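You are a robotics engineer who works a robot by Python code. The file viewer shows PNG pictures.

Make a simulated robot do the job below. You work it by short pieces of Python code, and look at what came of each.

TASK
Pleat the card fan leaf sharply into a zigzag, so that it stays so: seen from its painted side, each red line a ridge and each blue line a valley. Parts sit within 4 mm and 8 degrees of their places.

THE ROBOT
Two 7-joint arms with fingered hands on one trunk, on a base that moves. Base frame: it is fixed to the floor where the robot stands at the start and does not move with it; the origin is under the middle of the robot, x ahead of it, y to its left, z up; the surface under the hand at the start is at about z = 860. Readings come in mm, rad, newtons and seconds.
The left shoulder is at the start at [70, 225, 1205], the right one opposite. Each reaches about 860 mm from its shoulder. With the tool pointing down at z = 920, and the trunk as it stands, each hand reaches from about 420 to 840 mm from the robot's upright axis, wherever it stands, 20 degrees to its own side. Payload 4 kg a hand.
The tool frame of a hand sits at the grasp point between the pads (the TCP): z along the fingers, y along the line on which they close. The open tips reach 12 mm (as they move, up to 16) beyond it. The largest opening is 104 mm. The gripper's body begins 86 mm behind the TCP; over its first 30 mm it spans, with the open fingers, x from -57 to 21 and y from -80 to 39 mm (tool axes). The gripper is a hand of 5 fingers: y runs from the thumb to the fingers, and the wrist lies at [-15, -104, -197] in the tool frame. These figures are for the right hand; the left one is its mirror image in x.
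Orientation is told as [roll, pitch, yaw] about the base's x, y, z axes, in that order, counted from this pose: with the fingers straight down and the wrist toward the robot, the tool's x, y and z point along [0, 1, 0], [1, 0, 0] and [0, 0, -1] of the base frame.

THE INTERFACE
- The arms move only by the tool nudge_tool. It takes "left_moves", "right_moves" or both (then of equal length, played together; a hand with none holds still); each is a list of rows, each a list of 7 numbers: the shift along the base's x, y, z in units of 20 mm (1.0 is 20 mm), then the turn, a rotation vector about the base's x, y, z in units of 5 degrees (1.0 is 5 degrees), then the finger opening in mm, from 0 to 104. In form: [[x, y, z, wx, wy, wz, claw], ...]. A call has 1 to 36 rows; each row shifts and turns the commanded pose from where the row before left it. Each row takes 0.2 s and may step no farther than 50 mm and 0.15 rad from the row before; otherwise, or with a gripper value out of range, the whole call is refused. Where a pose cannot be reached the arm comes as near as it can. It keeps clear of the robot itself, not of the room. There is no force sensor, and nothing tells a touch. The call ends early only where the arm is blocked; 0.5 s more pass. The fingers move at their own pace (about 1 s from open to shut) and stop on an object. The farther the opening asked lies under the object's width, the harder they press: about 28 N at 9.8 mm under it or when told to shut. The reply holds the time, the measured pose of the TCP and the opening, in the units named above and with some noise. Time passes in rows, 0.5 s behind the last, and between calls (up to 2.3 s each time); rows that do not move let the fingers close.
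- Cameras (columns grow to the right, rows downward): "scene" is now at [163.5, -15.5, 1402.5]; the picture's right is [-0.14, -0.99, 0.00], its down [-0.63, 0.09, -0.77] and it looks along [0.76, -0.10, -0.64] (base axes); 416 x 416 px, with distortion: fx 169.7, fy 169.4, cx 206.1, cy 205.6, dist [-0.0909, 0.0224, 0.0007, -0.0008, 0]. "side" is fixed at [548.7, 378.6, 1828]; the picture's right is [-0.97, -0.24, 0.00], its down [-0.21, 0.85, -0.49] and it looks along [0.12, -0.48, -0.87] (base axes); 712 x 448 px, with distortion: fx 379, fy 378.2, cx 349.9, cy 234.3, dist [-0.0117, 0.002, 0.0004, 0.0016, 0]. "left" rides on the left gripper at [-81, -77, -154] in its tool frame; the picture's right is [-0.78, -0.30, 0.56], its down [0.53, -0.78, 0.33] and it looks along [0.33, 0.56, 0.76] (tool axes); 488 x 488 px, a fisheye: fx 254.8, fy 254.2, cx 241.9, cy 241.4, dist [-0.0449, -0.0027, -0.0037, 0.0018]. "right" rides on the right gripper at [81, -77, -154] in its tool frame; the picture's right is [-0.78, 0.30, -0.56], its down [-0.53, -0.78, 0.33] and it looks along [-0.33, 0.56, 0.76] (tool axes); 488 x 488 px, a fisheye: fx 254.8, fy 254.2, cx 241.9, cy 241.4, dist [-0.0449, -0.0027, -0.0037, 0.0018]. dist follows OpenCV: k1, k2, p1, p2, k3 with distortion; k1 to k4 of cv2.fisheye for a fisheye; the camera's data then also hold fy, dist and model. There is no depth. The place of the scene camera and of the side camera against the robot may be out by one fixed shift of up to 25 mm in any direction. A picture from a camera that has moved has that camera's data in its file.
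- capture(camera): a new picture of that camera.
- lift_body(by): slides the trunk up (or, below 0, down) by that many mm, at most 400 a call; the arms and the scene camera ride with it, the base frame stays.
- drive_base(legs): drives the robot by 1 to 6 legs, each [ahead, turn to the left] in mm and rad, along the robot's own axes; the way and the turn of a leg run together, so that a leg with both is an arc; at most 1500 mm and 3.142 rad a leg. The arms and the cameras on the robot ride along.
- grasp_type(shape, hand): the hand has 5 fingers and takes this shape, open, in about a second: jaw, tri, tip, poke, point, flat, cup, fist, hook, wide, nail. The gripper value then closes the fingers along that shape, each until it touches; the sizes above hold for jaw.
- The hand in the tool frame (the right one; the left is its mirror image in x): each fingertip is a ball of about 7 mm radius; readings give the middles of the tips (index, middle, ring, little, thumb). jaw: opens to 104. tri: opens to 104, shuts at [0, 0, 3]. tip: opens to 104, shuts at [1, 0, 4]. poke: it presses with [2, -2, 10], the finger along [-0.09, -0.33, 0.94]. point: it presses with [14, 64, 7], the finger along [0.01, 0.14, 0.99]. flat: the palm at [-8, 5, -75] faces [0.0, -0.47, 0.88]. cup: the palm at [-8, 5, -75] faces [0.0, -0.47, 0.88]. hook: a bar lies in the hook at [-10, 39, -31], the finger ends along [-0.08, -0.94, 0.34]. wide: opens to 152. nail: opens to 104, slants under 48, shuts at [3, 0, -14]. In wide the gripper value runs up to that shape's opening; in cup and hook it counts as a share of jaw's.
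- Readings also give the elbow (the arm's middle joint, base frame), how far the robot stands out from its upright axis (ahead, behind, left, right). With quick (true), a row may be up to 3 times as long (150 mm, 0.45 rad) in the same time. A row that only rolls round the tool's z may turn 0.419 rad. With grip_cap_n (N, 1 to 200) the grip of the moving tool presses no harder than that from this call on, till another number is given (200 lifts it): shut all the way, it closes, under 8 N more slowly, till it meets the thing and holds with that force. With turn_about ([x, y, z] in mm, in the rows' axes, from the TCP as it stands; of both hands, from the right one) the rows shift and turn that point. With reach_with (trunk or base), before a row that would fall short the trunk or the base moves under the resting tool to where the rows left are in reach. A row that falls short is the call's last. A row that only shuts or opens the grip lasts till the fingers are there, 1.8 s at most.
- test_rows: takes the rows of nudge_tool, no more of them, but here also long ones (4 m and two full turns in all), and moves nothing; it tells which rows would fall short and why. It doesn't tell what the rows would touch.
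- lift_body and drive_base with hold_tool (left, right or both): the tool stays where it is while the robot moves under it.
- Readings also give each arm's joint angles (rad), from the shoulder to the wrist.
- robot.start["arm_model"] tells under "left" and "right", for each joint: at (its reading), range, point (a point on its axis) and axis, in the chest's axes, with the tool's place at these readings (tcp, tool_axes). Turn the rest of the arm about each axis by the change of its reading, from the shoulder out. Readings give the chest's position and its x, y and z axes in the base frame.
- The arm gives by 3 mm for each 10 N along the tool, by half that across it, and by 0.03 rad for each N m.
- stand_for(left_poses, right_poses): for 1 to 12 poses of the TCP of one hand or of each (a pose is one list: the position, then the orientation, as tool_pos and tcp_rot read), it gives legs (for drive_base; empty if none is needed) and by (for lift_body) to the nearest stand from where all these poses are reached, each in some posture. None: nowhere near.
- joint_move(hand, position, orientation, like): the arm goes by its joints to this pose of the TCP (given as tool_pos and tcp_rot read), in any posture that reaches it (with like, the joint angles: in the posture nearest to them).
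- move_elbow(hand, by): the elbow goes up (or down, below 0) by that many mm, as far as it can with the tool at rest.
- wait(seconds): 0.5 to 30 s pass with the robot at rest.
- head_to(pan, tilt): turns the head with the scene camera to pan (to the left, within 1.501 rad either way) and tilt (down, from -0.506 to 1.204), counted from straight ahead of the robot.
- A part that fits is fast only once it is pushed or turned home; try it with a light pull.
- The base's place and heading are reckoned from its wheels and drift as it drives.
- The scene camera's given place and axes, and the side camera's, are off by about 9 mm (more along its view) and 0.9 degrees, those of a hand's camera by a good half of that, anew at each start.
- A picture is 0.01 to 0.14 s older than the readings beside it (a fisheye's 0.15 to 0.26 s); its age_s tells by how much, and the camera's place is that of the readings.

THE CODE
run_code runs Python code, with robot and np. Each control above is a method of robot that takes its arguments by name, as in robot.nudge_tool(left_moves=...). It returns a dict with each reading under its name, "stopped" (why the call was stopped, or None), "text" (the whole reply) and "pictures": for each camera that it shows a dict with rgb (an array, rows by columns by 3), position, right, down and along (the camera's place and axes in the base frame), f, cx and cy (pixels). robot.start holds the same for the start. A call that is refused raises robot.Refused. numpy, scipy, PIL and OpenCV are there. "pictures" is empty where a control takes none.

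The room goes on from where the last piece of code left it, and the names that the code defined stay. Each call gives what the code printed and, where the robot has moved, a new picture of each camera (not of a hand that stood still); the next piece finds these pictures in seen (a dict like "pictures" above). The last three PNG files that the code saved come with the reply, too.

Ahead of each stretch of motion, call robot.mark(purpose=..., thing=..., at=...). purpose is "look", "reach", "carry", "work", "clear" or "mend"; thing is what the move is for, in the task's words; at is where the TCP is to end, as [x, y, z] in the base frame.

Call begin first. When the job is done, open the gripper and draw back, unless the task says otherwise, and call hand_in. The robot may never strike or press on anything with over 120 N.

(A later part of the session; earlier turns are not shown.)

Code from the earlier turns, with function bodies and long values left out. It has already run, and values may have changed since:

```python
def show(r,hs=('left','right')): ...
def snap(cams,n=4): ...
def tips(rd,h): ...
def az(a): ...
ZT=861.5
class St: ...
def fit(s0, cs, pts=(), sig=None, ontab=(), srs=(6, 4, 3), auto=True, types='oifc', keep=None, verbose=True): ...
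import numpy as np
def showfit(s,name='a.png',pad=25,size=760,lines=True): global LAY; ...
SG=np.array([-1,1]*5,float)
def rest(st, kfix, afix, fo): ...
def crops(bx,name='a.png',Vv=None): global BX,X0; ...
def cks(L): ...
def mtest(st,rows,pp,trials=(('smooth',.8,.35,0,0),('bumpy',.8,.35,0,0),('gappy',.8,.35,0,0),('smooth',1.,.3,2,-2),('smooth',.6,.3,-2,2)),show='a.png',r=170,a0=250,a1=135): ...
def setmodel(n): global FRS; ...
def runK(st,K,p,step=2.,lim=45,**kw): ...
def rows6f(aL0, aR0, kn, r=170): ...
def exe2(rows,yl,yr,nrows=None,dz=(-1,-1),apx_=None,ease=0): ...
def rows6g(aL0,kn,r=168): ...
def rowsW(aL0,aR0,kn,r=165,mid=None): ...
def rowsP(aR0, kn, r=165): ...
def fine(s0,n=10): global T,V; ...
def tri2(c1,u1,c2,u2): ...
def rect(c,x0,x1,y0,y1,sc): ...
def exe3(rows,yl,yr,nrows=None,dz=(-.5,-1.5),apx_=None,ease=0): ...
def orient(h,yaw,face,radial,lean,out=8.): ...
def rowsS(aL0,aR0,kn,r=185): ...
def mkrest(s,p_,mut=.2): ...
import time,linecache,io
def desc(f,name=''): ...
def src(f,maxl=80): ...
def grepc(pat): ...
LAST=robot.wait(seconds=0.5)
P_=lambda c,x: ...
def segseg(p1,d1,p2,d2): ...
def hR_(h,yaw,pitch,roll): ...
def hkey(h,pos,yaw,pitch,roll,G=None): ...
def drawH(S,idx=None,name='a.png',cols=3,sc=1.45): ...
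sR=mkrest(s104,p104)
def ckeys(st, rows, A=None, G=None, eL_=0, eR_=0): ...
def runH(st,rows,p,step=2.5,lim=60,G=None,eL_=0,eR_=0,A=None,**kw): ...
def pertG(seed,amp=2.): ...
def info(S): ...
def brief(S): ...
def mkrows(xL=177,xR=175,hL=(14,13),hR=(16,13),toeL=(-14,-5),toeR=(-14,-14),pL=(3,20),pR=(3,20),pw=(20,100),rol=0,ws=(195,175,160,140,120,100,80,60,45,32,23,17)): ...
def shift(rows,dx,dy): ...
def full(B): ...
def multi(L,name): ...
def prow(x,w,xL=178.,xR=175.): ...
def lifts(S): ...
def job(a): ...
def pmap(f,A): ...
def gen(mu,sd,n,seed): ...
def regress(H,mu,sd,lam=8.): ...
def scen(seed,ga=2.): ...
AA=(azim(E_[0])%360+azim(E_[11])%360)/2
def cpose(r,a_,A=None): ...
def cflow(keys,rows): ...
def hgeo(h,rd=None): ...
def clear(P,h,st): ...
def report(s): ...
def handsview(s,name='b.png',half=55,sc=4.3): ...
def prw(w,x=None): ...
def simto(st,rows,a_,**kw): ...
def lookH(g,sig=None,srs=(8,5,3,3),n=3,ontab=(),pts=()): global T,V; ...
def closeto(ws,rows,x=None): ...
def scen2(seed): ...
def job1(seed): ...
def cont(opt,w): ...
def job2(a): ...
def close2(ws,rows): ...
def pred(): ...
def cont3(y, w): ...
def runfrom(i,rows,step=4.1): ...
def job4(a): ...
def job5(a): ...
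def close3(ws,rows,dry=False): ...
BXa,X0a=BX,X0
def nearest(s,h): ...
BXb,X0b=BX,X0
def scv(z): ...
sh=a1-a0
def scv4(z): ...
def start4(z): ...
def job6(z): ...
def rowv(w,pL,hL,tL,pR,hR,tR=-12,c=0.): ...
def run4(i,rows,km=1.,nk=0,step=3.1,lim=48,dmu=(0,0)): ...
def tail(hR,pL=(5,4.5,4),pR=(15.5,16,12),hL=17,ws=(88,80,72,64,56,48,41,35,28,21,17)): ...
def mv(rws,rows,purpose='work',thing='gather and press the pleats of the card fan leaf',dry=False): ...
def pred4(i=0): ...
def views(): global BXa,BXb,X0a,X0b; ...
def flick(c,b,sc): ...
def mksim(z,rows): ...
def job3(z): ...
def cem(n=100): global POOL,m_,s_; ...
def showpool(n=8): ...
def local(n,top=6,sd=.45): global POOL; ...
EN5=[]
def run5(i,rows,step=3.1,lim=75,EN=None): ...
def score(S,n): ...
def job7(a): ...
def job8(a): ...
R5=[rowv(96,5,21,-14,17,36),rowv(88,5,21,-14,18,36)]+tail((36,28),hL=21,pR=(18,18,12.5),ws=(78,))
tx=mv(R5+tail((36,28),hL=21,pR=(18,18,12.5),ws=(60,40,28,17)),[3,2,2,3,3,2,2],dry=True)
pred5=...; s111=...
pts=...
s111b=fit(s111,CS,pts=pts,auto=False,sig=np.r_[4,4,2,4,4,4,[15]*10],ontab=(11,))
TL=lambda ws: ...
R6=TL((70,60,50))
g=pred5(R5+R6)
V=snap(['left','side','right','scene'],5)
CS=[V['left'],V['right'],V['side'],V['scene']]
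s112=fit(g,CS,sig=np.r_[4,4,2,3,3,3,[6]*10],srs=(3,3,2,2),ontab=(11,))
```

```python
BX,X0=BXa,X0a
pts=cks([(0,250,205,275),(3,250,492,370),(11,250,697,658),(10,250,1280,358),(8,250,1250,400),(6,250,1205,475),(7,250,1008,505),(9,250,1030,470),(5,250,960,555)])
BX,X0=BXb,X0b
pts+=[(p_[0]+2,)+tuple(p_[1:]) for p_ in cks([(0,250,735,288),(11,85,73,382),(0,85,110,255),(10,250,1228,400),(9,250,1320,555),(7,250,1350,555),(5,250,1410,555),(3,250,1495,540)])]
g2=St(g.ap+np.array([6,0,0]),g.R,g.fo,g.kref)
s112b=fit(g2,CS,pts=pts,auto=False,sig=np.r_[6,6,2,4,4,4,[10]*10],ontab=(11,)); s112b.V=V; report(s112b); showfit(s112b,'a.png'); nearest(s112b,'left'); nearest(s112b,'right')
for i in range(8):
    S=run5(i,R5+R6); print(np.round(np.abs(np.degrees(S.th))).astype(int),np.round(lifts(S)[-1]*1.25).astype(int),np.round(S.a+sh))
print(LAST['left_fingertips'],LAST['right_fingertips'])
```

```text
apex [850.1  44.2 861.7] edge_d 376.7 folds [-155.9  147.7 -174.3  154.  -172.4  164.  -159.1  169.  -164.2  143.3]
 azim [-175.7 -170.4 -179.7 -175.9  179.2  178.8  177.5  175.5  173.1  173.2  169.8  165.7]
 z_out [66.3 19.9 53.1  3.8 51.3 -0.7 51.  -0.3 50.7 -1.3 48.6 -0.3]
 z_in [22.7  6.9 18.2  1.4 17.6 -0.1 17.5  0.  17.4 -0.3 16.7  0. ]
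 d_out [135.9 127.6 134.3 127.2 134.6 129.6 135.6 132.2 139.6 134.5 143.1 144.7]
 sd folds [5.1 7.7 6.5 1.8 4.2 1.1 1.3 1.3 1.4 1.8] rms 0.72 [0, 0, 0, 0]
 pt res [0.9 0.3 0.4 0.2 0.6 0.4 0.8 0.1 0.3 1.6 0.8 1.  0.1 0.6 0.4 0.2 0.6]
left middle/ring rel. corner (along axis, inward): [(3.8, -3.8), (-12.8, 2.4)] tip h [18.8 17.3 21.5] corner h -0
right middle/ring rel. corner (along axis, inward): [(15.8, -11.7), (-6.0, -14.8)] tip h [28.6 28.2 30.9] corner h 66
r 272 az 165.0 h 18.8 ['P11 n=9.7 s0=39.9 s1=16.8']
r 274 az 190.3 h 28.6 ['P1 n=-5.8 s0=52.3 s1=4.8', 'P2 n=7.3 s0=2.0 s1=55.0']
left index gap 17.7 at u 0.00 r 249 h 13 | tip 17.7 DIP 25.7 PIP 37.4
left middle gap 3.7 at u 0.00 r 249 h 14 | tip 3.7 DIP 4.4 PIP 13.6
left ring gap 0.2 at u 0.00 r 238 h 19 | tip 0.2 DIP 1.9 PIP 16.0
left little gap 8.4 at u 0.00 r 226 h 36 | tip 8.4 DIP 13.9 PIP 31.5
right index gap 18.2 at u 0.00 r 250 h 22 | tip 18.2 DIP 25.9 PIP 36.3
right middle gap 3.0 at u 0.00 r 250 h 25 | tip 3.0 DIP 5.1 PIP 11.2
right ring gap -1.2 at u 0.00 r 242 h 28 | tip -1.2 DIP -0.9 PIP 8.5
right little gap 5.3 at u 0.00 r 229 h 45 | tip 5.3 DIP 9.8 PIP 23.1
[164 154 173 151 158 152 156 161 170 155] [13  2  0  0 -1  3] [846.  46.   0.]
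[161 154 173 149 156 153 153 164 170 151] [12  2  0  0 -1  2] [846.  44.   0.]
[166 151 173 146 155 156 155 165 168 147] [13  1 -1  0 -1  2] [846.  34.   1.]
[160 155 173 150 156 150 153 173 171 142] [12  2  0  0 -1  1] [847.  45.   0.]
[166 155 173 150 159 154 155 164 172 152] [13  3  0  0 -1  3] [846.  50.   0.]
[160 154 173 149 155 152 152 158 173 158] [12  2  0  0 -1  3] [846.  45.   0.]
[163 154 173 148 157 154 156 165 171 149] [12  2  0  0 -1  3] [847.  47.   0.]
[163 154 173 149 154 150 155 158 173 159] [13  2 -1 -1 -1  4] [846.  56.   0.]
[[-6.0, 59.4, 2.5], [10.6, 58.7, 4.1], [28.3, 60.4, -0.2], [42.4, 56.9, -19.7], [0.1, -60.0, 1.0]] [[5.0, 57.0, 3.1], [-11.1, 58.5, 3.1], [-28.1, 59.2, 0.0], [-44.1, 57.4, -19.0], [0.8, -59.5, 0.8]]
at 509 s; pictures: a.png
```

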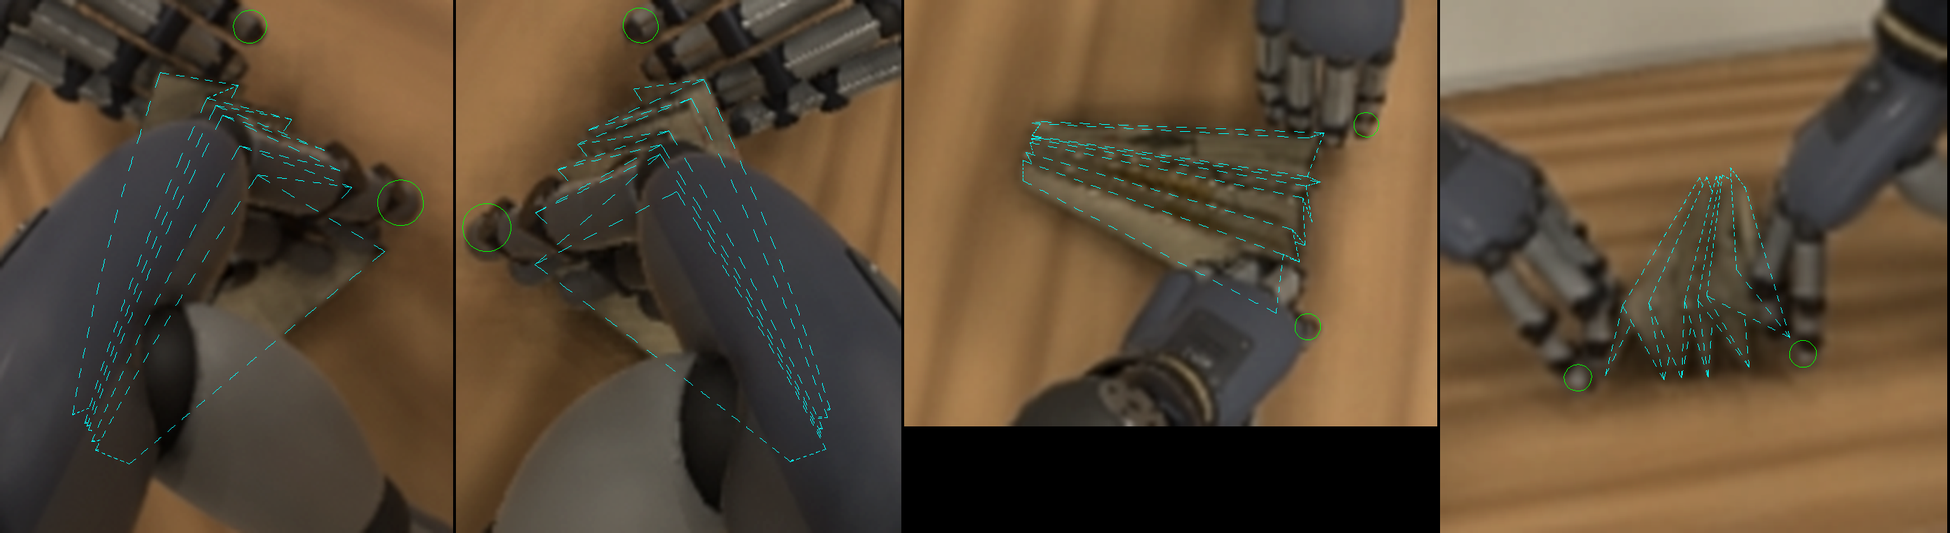

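```python
EN6=[]
for i in range(16):
    S=run5(i,R5+R6); S.rec=[]; EN6.append((S,EN5[i][1]))
print(np.round(R6[-1],1))
def fin(hL,hR,pL,pR,toe=-16,we=15):
    I=np.interp; r0=R6[-1]
    return [rowv(w,I(w,[22,50],[pL,r0[4]]),I(w,[24,50],[hL,r0[2]]),I(w,[22,50],[toe,r0[3]]),I(w,[22,50],[pR,r0[10]]),I(w,[24,50],[hR,r0[8]]),I(w,[22,50],[toe,r0[9]])) for w in (44,38,32,27,22,18,we)]
FS_={'15 15 3 4':fin(15,15,3,4),'19 15 2 3':fin(19,15,2,3),'21 19 2 3':fin(21,19,2,3),'19 14 6 6':fin(19,14,6,6),'22 16 1 1':fin(22,16,1,1)}
def job9(a):
    nm,i=a; S=run5(i,FS_[nm],step=2,EN=EN6); f=np.abs(np.degrees(S.th)); return f,np.linalg.norm(S.F,axis=1).max(),np.linalg.norm(S.T-S.a,axis=1),lifts(S)[-1]*1.25
for nm in FS_:
    r=pmap(job9,[(nm,i) for i in range(16)]); F=np.array([q[0] for q in r]); print(nm,'min',F.min(1).astype(int),'argmin',F.argmin(1)+1,'F',np.round([q[1] for q in r]).astype(int),'r',np.round(np.array([q[2] for q in r]).max(0)))
S=run5(2,FS_['19 15 2 3'],step=2,EN=EN6); drawH(S,idx=[0,2,3,4,5,6],name='a.png')
```

```text
[ 48.8 178.   21.  -14.    4.    0.   52.3 175.   28.9 -13.1  14.3   0. ]
15 15 3 4 min [173 173 161 173 173 173 173 173 173 173 173 170 173 173 173 160] argmin [10 10 10 10 10 10 10 10 10 10 10 10 10 10 10 10] F [16 23 35 19 22 25 28 29 24 28 20 32 22 28 26 35] r [235. 238.]
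19 15 2 3 min [173 171 164 173 173 171 169 169 172 173 173 167 173 172 171 163] argmin [10 10 10 10 10 10 10 10 10 10 10 10 10 10 10 10] F [16 22 30 18 21 24 26 28 23 26 19 31 21 27 25 30] r [235. 238.]
21 19 2 3 min [173 169 163 171 173 169 168 167 170 171 167 164 171 171 170 163] argmin [10 10 10 10 10 10 10 10 10 10 10 10 10 10 10 10] F [15 21 29 18 21 23 26 27 22 26 20 30 20 25 24 28] r [235. 238.]
19 14 6 6 min [173 171 164 173 173 170 168 168 172 173 173 166 173 171 170 163] argmin [10 10 10 10 10 10 10 10 10 10 10 10 10 10 10 10] F [17 23 32 20 23 26 28 30 25 28 21 33 23 29 27 32] r [235. 238.]
22 16 1 1 min [173 171 166 171 173 169 170 170 172 173 170 167 173 173 173 167] argmin [10 10 10 10 10 10 10 10 10 10 10 10 10 10 10 10] F [15 20 29 18 20 24 25 26 21 25 18 30 20 24 23 28] r [235. 238.]
at 509 s; pictures: a.png
```

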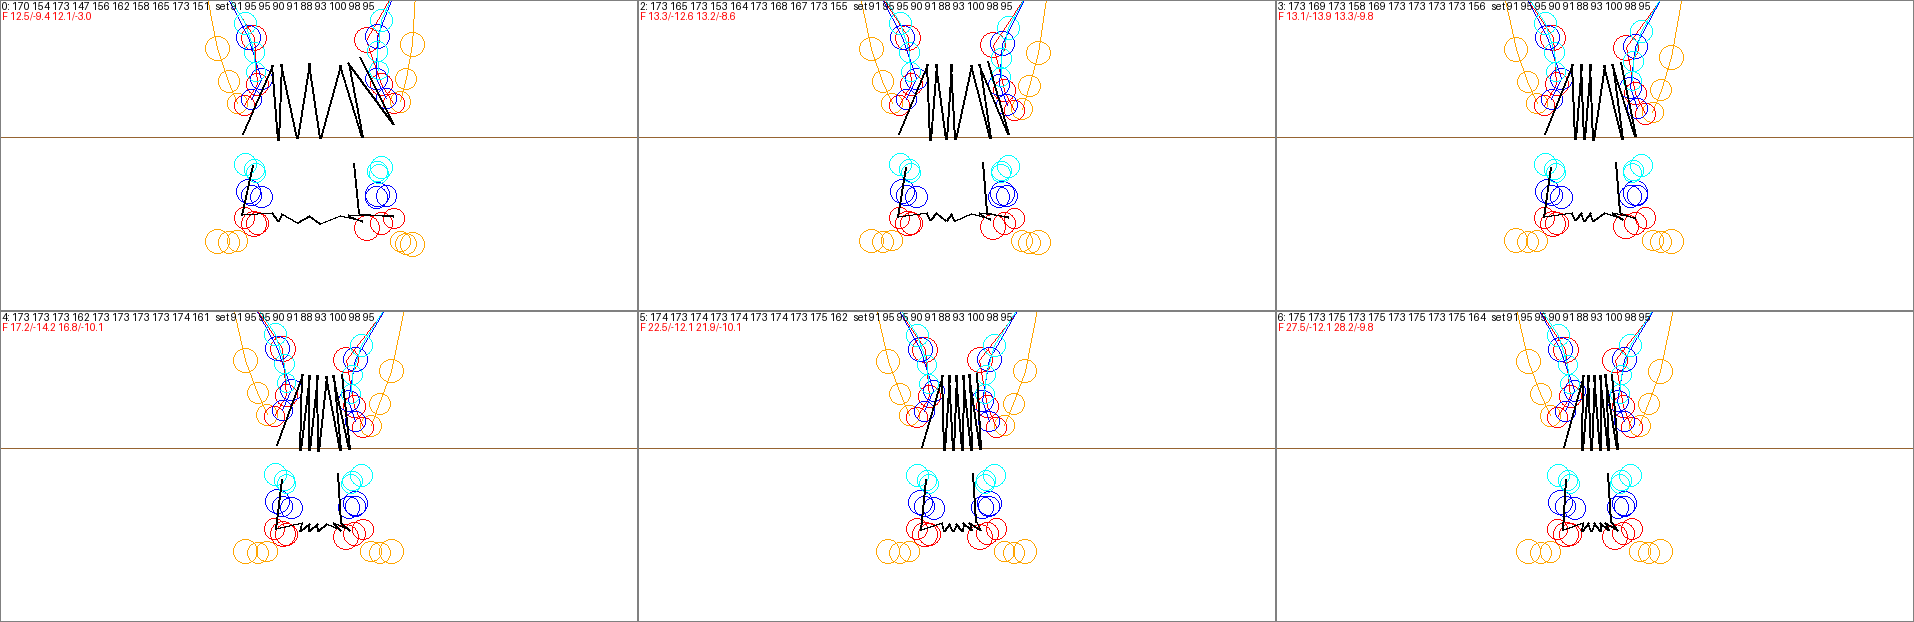

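```python
ERR={'left':np.array([.8,-.6,0.]),'right':np.array([-.3,-1.5,4.])}
FF=fin(14,15.5,1,3,we=15); FS_['x']=FF
r=pmap(job9,[('x',i) for i in range(16)]); print(np.array([q[0] for q in r]).min(1).astype(int))
def fin1(w,hL=14,hR=15.5,pL=1,pR=3,toe=-16):
    I=np.interp; r0=R6[-1]
    return rowv(w,I(w,[22,50],[pL,r0[4]]),I(w,[24,50],[hL,r0[2]]),I(w,[22,50],[toe,r0[3]]),I(w,[22,50],[pR,r0[10]]),I(w,[24,50],[hR,r0[8]]),I(w,[22,50],[toe,r0[9]]))
tx=mv([fin1(w) for w in (38,27,20,14)],[3,3,3,2],dry=True); print(tx[:30])
if tx.startswith('every row'):
    R7=[fin1(w) for w in (38,27,20)]; mv(R7,[3,3,3])
    def gaps():
        GL,GR=hgeo('left'),hgeo('right'); uy_=az(AA+90)
        print('tips',LAST['left_fingertips'][1:4],LAST['right_fingertips'][1:4])
        print('centre gaps (tip,DIP,PIP): middle',np.round((GR[1,:3]-GL[1,:3])@uy_,1),'ring',np.round((GR[2,:3]-GL[2,:3])@uy_,1),'little',np.round((GR[3,:2]-GL[3,:2])@uy_,1),'h',np.round(GL[1:3,0,2]-ZT,1),np.round(GR[1:3,0,2]-ZT,1))
    gaps(); V=snap(['left','side','right','scene'],5); views()
```

```text
[173 173 164 173 173 173 173 173 173 173 173 172 173 173 173 164]
every row is in reach
left fin
left pos [612.8 143.4 877.2] rpy [  -0.1    0.9 -109.7] grip 97.5 err [1.4 2.4 0.7] [-0.   0.1  0.6] q [ 1.44  0.45 -1.34  0.92  1.99 -1.56 -1.45]
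right pos [603.  -33.7 880.7] rpy [ -0.1   3.  101.5] grip 96.4 err [ 0.3 -5.9  4.6] [ 0.  -0.1 -0.2] q [ 1.35  0.28 -1.17  1.03  1.74 -1.46 -1.08]
tips [[10.6, 58.7, 4.1], [26.5, 56.9, 1.2], [41.8, 54.4, -17.7]] [[-9.7, 58.4, 3.8], [-26.7, 54.7, 0.3], [-43.8, 56.1, -19.0]]
centre gaps (tip,DIP,PIP): middle [59.4 47.4 44.1] ring [55.6 48.9 53.8] little [46.7 48.4] h [10.6 13.5] [12.4 16.1]
X0 [np.int64(0), np.int64(810)]
X0 [np.int64(0), np.int64(940)]
at 517 s; pictures: scene, right, left, side, a.png, b.png
```

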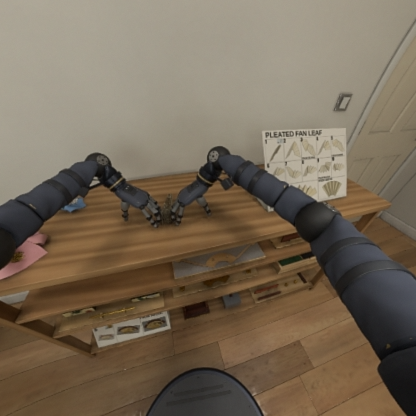

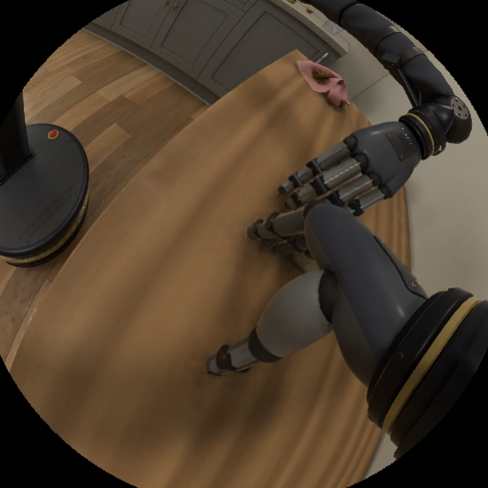

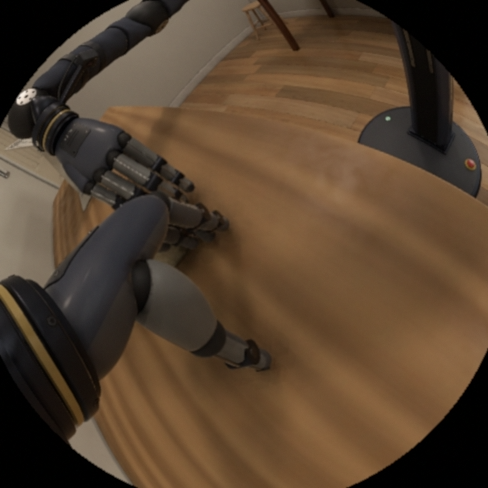

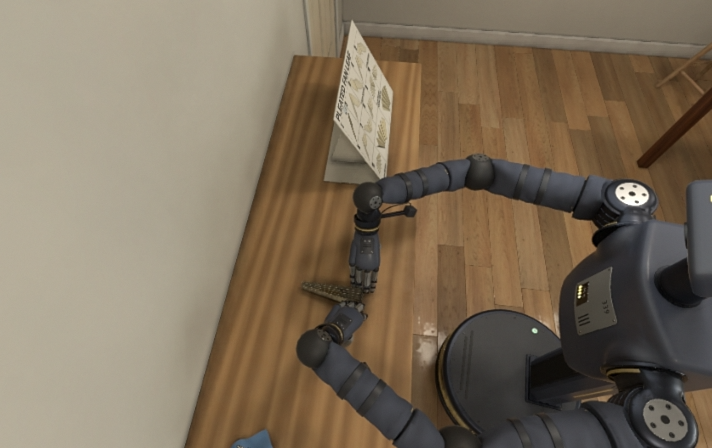

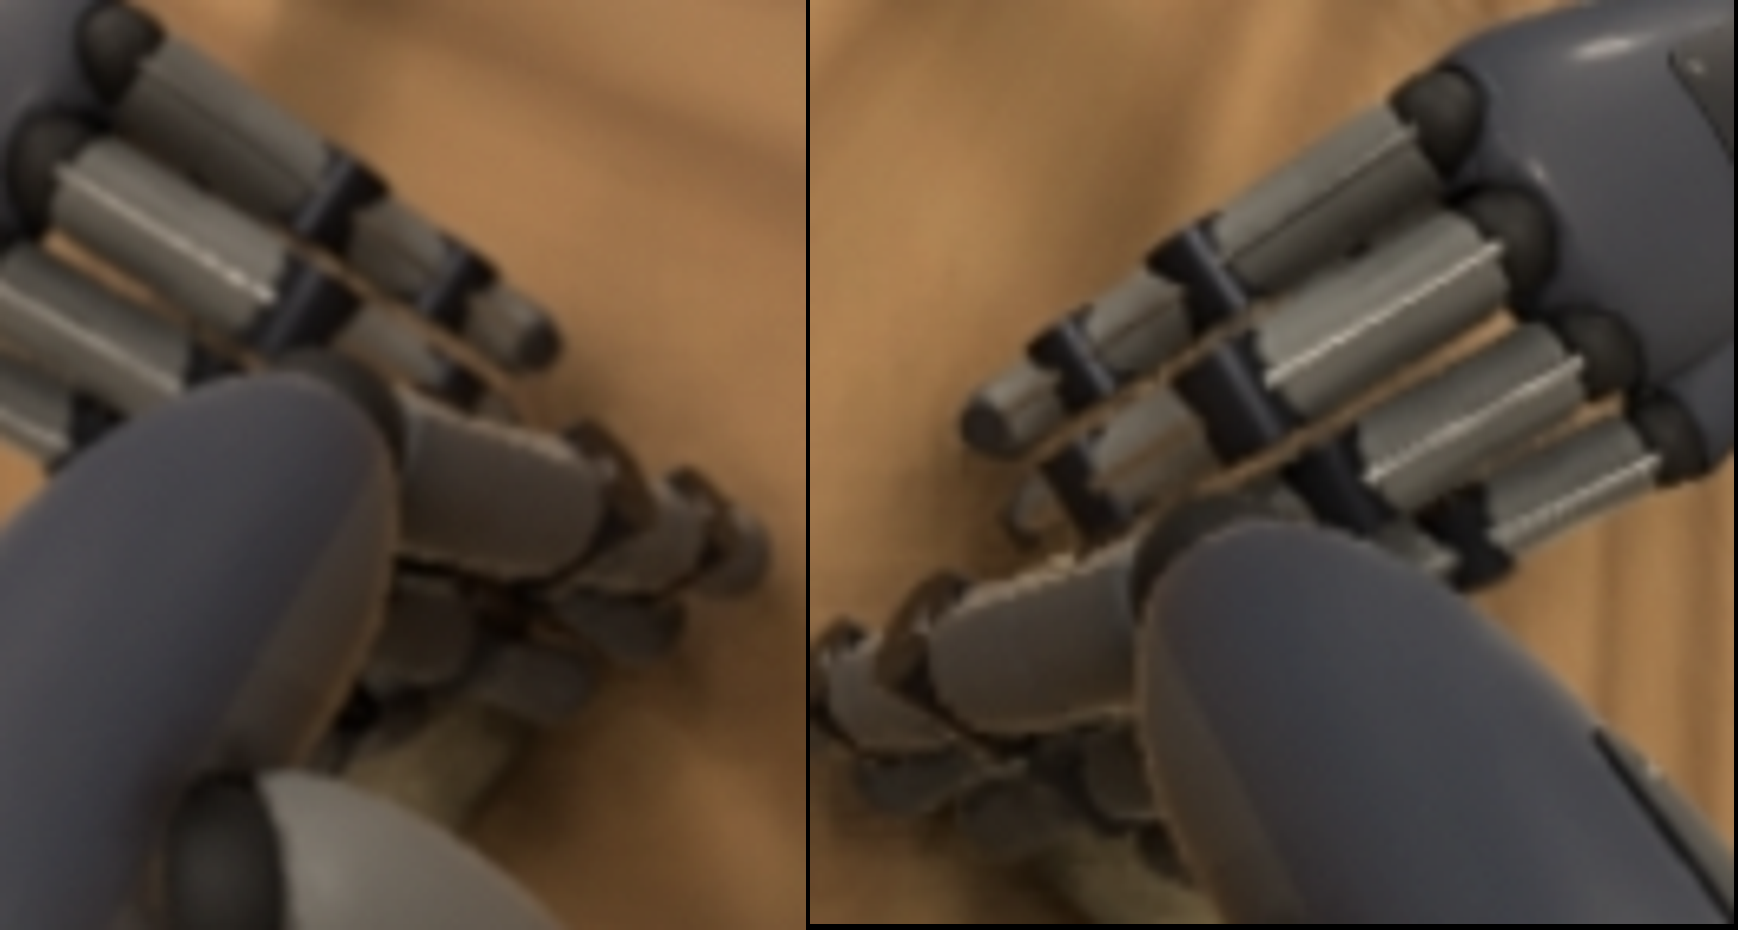

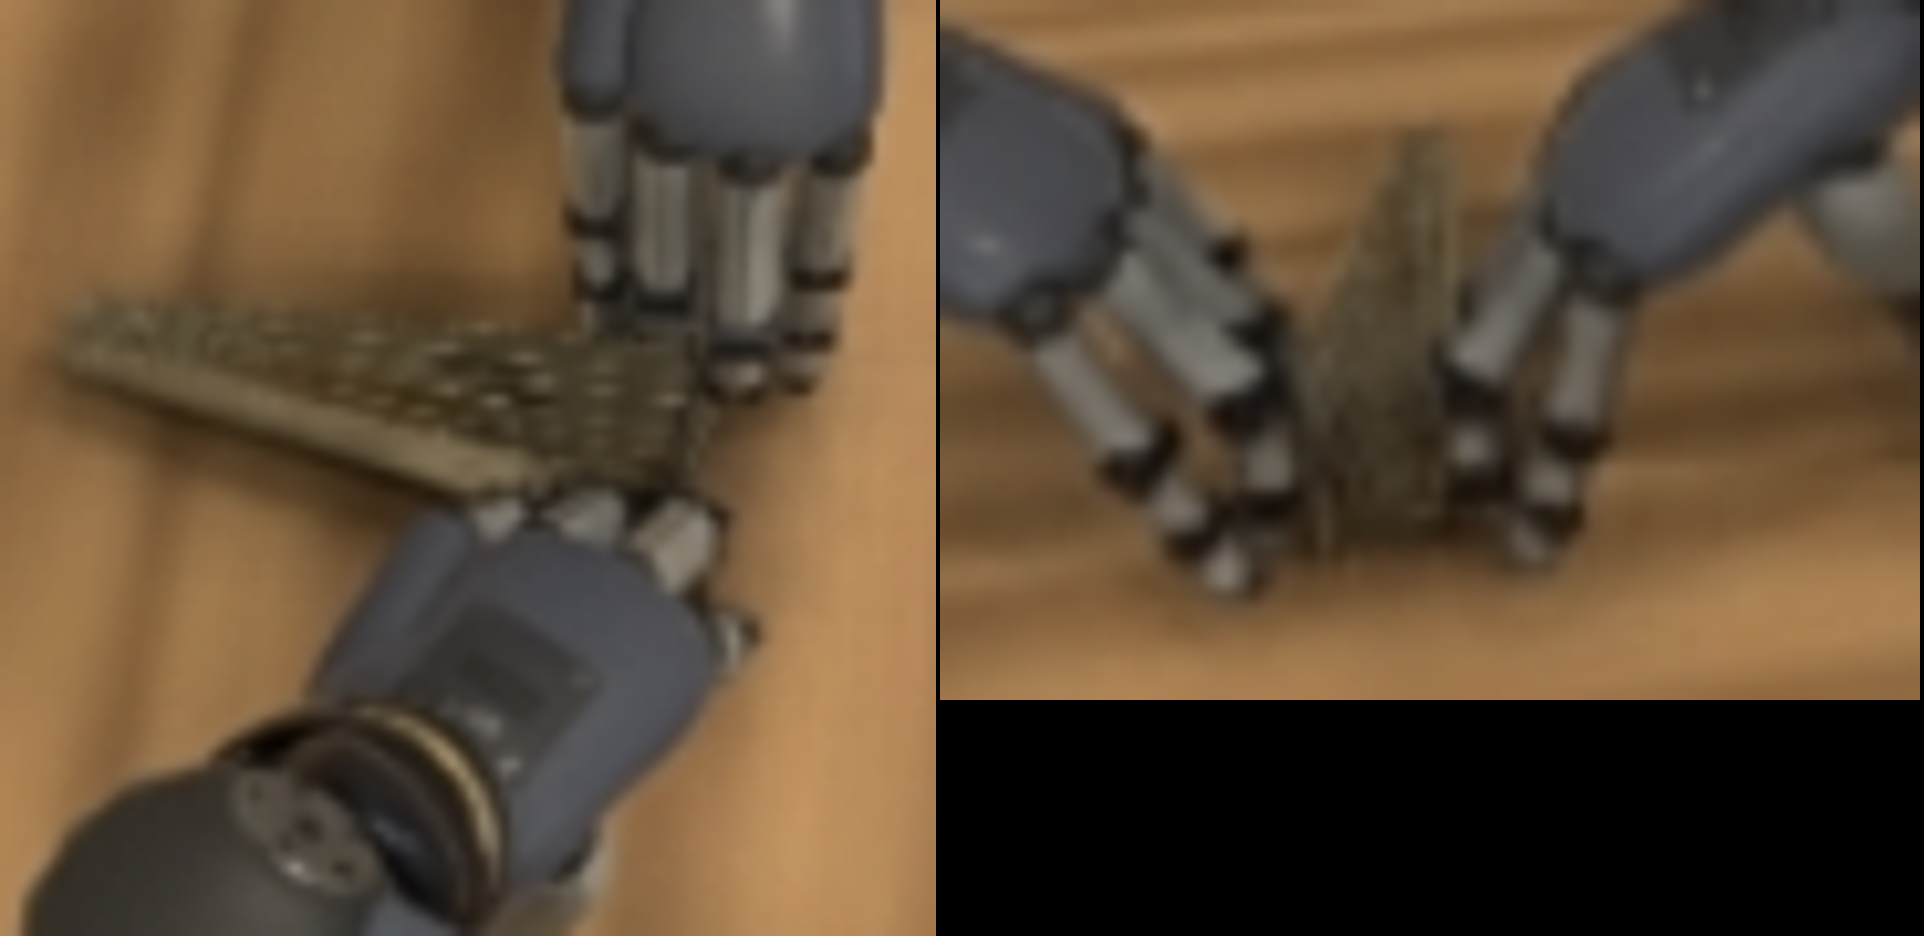

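```python
R8=[fin1(17)]; mv(R8,[2],'work','press the stacked pleats of the card fan leaf'); LAST=robot.wait(seconds=4); show(LAST); gaps()
V=snap(['side','scene'],5); crops([('side',(295,265,385,325),10.4),('scene',(145,190,190,230),20)],'b.png')
```

```text
left pos [612.8 143.8 877. ] rpy [  -0.2    0.7 -109.3] grip 97.5 err [1.6 5.7 0.5] [-0.2  0.2  1. ] q [ 1.44  0.45 -1.33  0.92  1.99 -1.56 -1.44]
right pos [606.9 -32.6 878.3] rpy [ -0.1   3.  100.9] grip 96.8 err [ 3.9 -7.9  2.2] [ 0.  -0.1 -0.8] q [ 1.35  0.28 -1.17  1.02  1.73 -1.46 -1.08]
left pos [613.5 145.4 877.1] rpy [  -0.1    0.7 -109.2] grip 97.5 err [2.3 7.3 0.6] [-0.2  0.2  1.1] q [ 1.43  0.45 -1.33  0.92  1.99 -1.56 -1.44]
right pos [606.4 -35.2 879.1] rpy [ -0.1   3.  100.8] grip 96.8 err [  3.4 -10.5   3. ] [ 0.  -0.1 -0.9] q [ 1.35  0.28 -1.16  1.03  1.73 -1.46 -1.08]
tips [[10.6, 58.7, 4.1], [27.4, 55.4, 0.7], [42.3, 53.8, -16.9]] [[-12.3, 59.3, 4.4], [-28.5, 62.6, -0.2], [-43.1, 57.7, -19.4]]
centre gaps (tip,DIP,PIP): middle [61.1 49.4 46.5] ring [52.3 47.  54. ] little [49.7 51.6] h [10.7 14.1] [10.1 14.6]
X0 [np.int64(0), np.int64(940)]
at 525 s; pictures: scene, side, b.png
```

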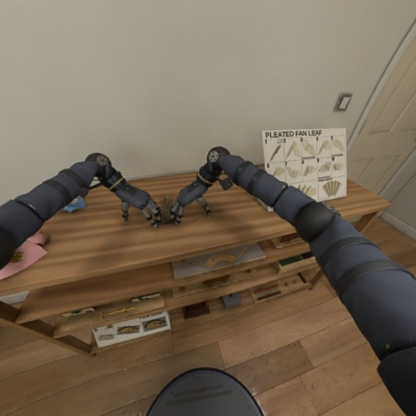

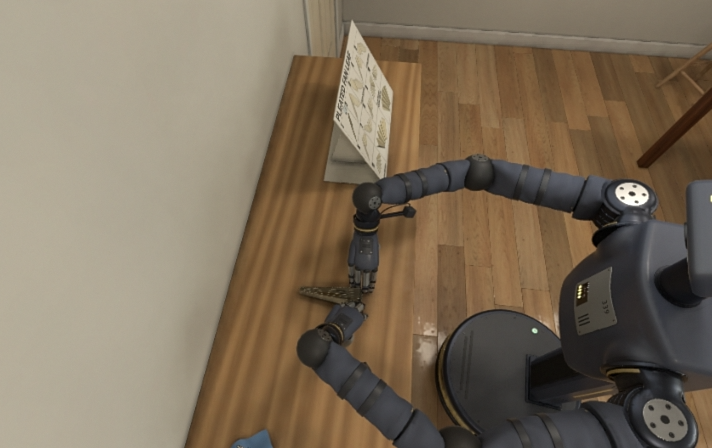

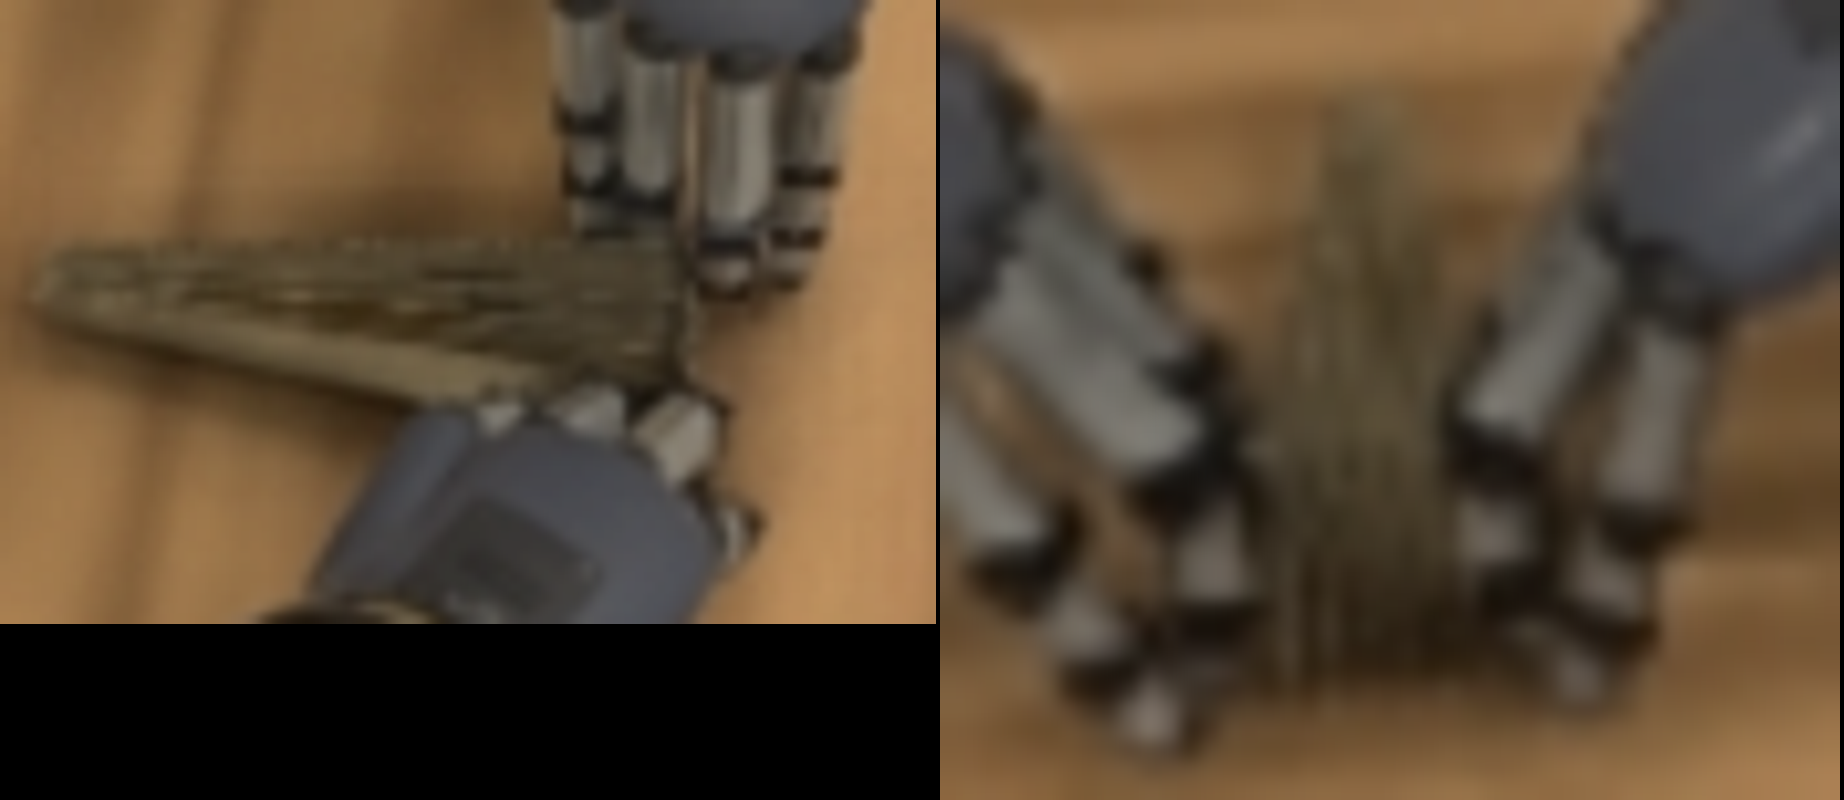

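```python
EN7=[]
for i in range(16):
    S=run5(i,R7+R8,step=2,EN=EN6); S.rec=[]; S.p=np.full(10,104-S.fr*.9); S.Y=72; EN7.append((S,EN6[i][1]))
def relr(w,hR=26,pL=8,pR=15):
    I=np.interp
    return rowv(w,I(w,[20,60,130],[1,5,pL]),I(w,[20,60],[14,16]),I(w,[20,60,150],[-16,-13,-8]),I(w,[20,60,120,165],[3,pR,pR,6]),I(w,[22,60,110,160],[15.5,hR,hR,19]),I(w,[20,60],[-16,-12]))
WR=(24,32,45,60,80,100,120,140,160,175,190)
RS={'h26':[relr(w) for w in WR],'h18':[relr(w,hR=18) for w in WR],'h32':[relr(w,hR=32) for w in WR]}
def job10(a):
    nm,i,dm=a; S0=EN7[i][0]; keep=S0.muf; S0.muf+=dm; S=run5(i,RS[nm],step=4,EN=EN7); S0.muf=keep; L=lifts(S)*1.25; F=np.array([np.abs(np.degrees(r[2])) for r in S.rec])
    return (int(L[:,1:5].max()) if len(S.rec)==len(WR) else 99),int(F.min()),int(L[:,0].max()),np.round(S.a+sh)[:2]
t0=time.time()
for nm in RS:
    for dm in (0,-.17):
        r=pmap(job10,[(nm,i,dm) for i in range(12)]); print(nm,dm,'up',[q[0] for q in r],'minfold',[q[1] for q in r],'c1',max(q[2] for q in r),np.mean([q[3] for q in r],0).round(),round(time.time()-t0))
```

```text
h26 0 up [1, 3, 2, 2, 0, 3, 1, 0, 0, 3, 0, 0] minfold [102, 102, 102, 102, 102, 102, 102, 102, 102, 102, 102, 102] c1 10 [801.  37.] 27
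h26 -0.17 up [1, 2, 2, 1, 0, 3, 0, 0, 0, 2, 1, 0] minfold [101, 102, 102, 102, 102, 102, 102, 102, 102, 102, 102, 102] c1 11 [800.  37.] 51
h18 0 up [1, 2, 3, 2, 0, 3, 1, 1, 1, 3, 0, 2] minfold [102, 102, 102, 102, 101, 102, 102, 102, 102, 102, 102, 102] c1 4 [800.  37.] 80
h18 -0.17 up [1, 2, 2, 1, 1, 3, 0, 1, 1, 2, 0, 2] minfold [101, 102, 102, 102, 102, 102, 102, 102, 102, 102, 102, 102] c1 10 [800.  37.] 105
h32 0 up [4, 3, 2, 4, 3, 3, 3, 2, 4, 3, 4, 2] minfold [102, 102, 102, 102, 102, 102, 102, 102, 102, 102, 102, 102] c1 16 [800.  37.] 137
h32 -0.17 up [3, 4, 2, 4, 3, 4, 3, 3, 4, 3, 4, 3] minfold [101, 102, 102, 102, 102, 102, 102, 102, 102, 102, 102, 102] c1 17 [800.  37.] 172
at 525 s; pictures: none, as the robot has not moved
```

```python
tx=mv([relr(w) for w in (26,42,62,100,140,190)],[2,2,3,4,4,4],dry=True); print(tx[:30])
if tx.startswith('every row'):
    R9=[relr(w) for w in (26,42,62)]; mv(R9,[2,3,3],'clear','let the pressed card fan leaf open'); gaps()
    V=snap(['left','side','right','scene'],3); views()
```

```text
every row is in reach
left fin
left pos [611.3 180.2 883.4] rpy [  -0.3    5.  -107.1] grip 97.5 err [ 0.5 -1.2  0.6] [-0.   0.3  0.1] q [ 1.46  0.53 -1.36  0.99  1.96 -1.56 -1.4 ]
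right pos [594.5 -70.4 903. ] rpy [ 0.1 14.9 97.6] grip 96.9 err [-0.3 -1.9  4.1] [ 0.1  0.1 -0.2] q [ 1.45  0.34 -1.27  1.16  1.67 -1.53 -0.9 ]
tips [[10.6, 58.7, 4.1], [28.0, 60.4, 0.8], [43.4, 56.6, -18.8]] [[-11.5, 58.7, 3.8], [-27.2, 59.7, 0.7], [-43.1, 57.7, -19.4]]
centre gaps (tip,DIP,PIP): middle [135.2 119.2 107.3] ring [124.5 115.6 115.5] little [116.7 115.8] h [12.7 15.7] [22.7 25.4]
X0 [np.int64(0), np.int64(810)]
X0 [np.int64(0), np.int64(940)]
at 532 s; pictures: scene, right, left, side, a.png, b.png
```

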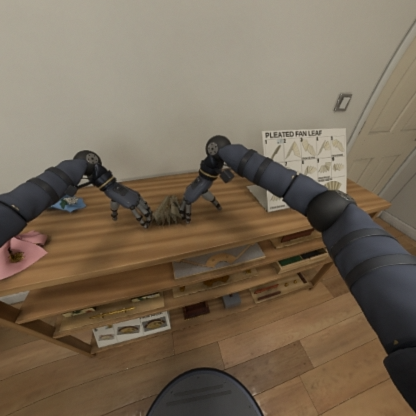

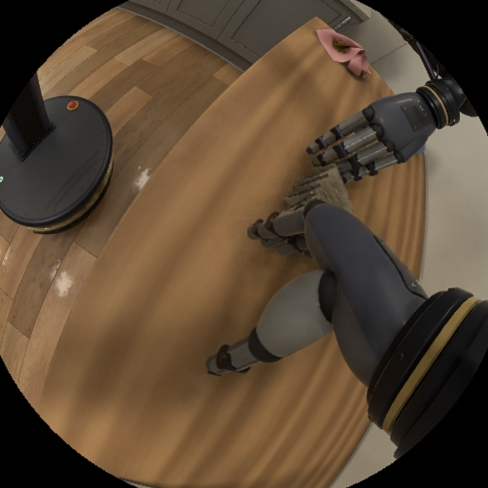

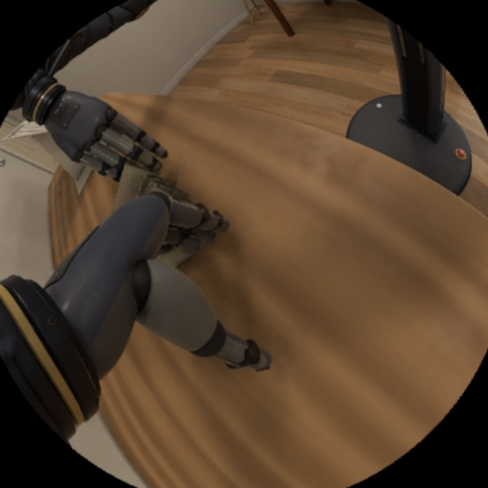

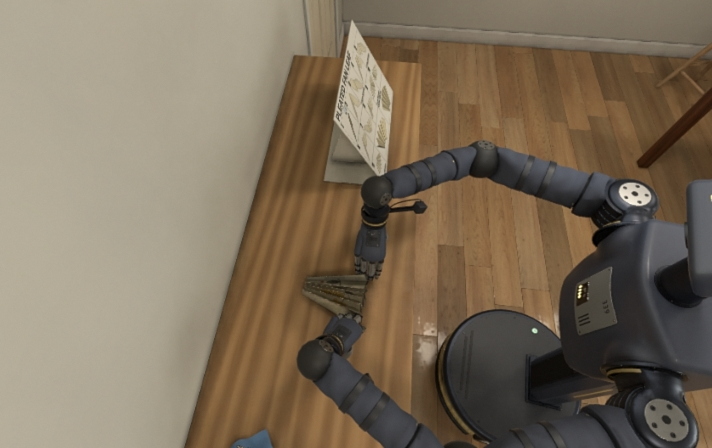

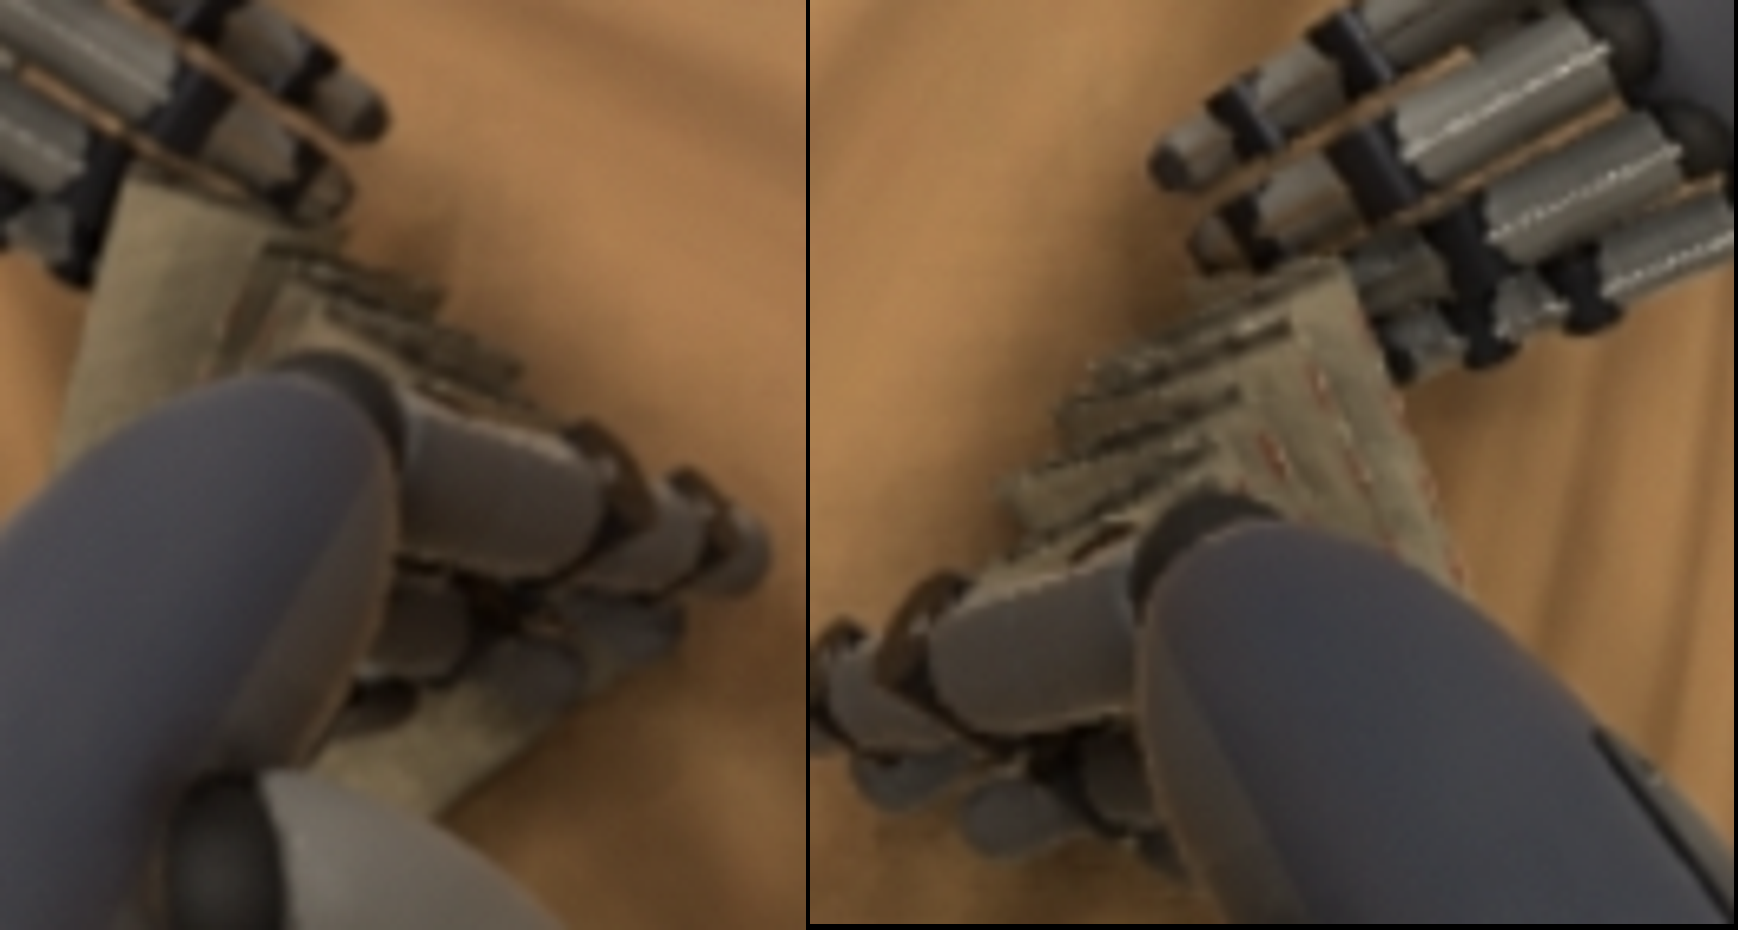

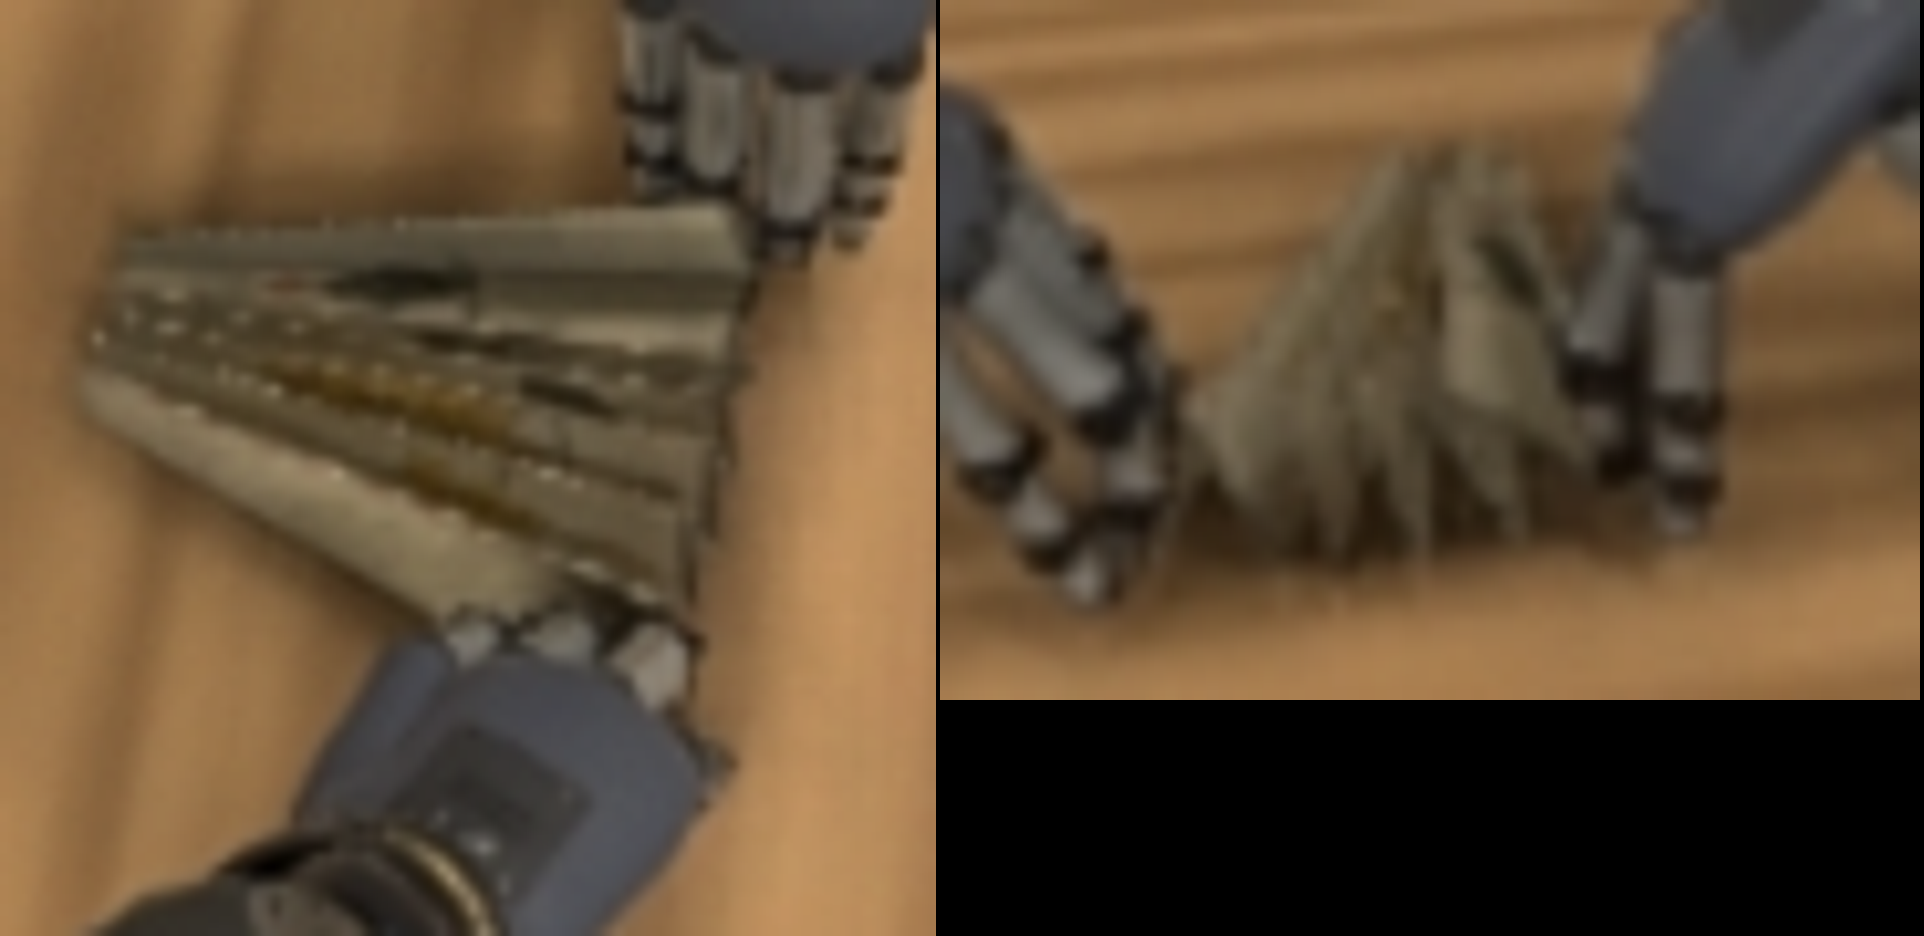

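```python
up_=list(relr(208)); up_[2]=65; up_[8]=65; up_[4]=20; up_[10]=14; up_[1]+=15; up_[7]+=15
R10=[relr(w) for w in (100,140,168,188)]+[tuple(up_)]
mv(R10,[4,4,4,2,4],'clear','let the pressed card fan leaf open and lift the hands off')
g=rest(St(np.r_[803,40,ZT],sR.R,sR.fo,sR.kref),6,AA-3.7,SG*104.)
V=snap(['left','side','right','scene'],3); T=[tips(LAST,'left')[0],tips(LAST,'right')[0]]
s113=fit(g,[V['left'],V['side'],V['right'],V['scene']],sig=np.r_[12,12,2,2,2,6,[4]*10],srs=(9,6,4,3,3),ontab=(1,3,5,7,9,11)); s113.V=V; showfit(s113,'a.png')
```

```text
left pos [600.3 318.8 946.9] rpy [  -0.1   20.2 -102.4] grip 97.7 err [-0.  -1.6  0. ] [ 0.2  0.1 -0.1] q [ 1.65  0.73 -1.46  1.08  1.84 -1.7  -1.39]
right pos [ 569.1 -222.8  938.5] rpy [-0.1 13.9 97.9] grip 96.9 err [ 0.7 -2.8  1.6] [ 0.1 -0.   0.2] q [ 1.47  0.71 -1.2   1.34  1.78 -1.66 -1.04]
apex [806.3  34.3 861.7] edge_d 331.9 folds [-101.7  102.8 -105.3  104.8 -104.3  101.9 -104.1  104.4 -103.9  101.1]
 azim [-143.9 -151.7 -159.1 -166.6 -173.8  178.8  171.3  163.8  156.4  149.1  141.5  134. ]
 z_out [39.8  0.1 41.  -0.1 41.5  0.1 40.8  0.1 41.3 -0.2 40.2 -0.5]
 z_in [13.7  0.2 14.1  0.1 14.3  0.2 14.   0.2 14.2  0.1 13.8 -0. ]
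 d_out [115.1  98.2  91.9  83.2  85.5  84.9  95.2 103.2 121.  136.2 160.8 183.7]
 sd folds [2.4 1.5 1.2 1.4 1.3 1.5 1.3 1.7 1.3 1.9] rms 0.73 [23, 62, 19, 51]
r 328 az 133.9 h 62.6 []
r 328 az 219.2 h 60.3 []
at 539 s; pictures: scene, right, left, side, a.png
```

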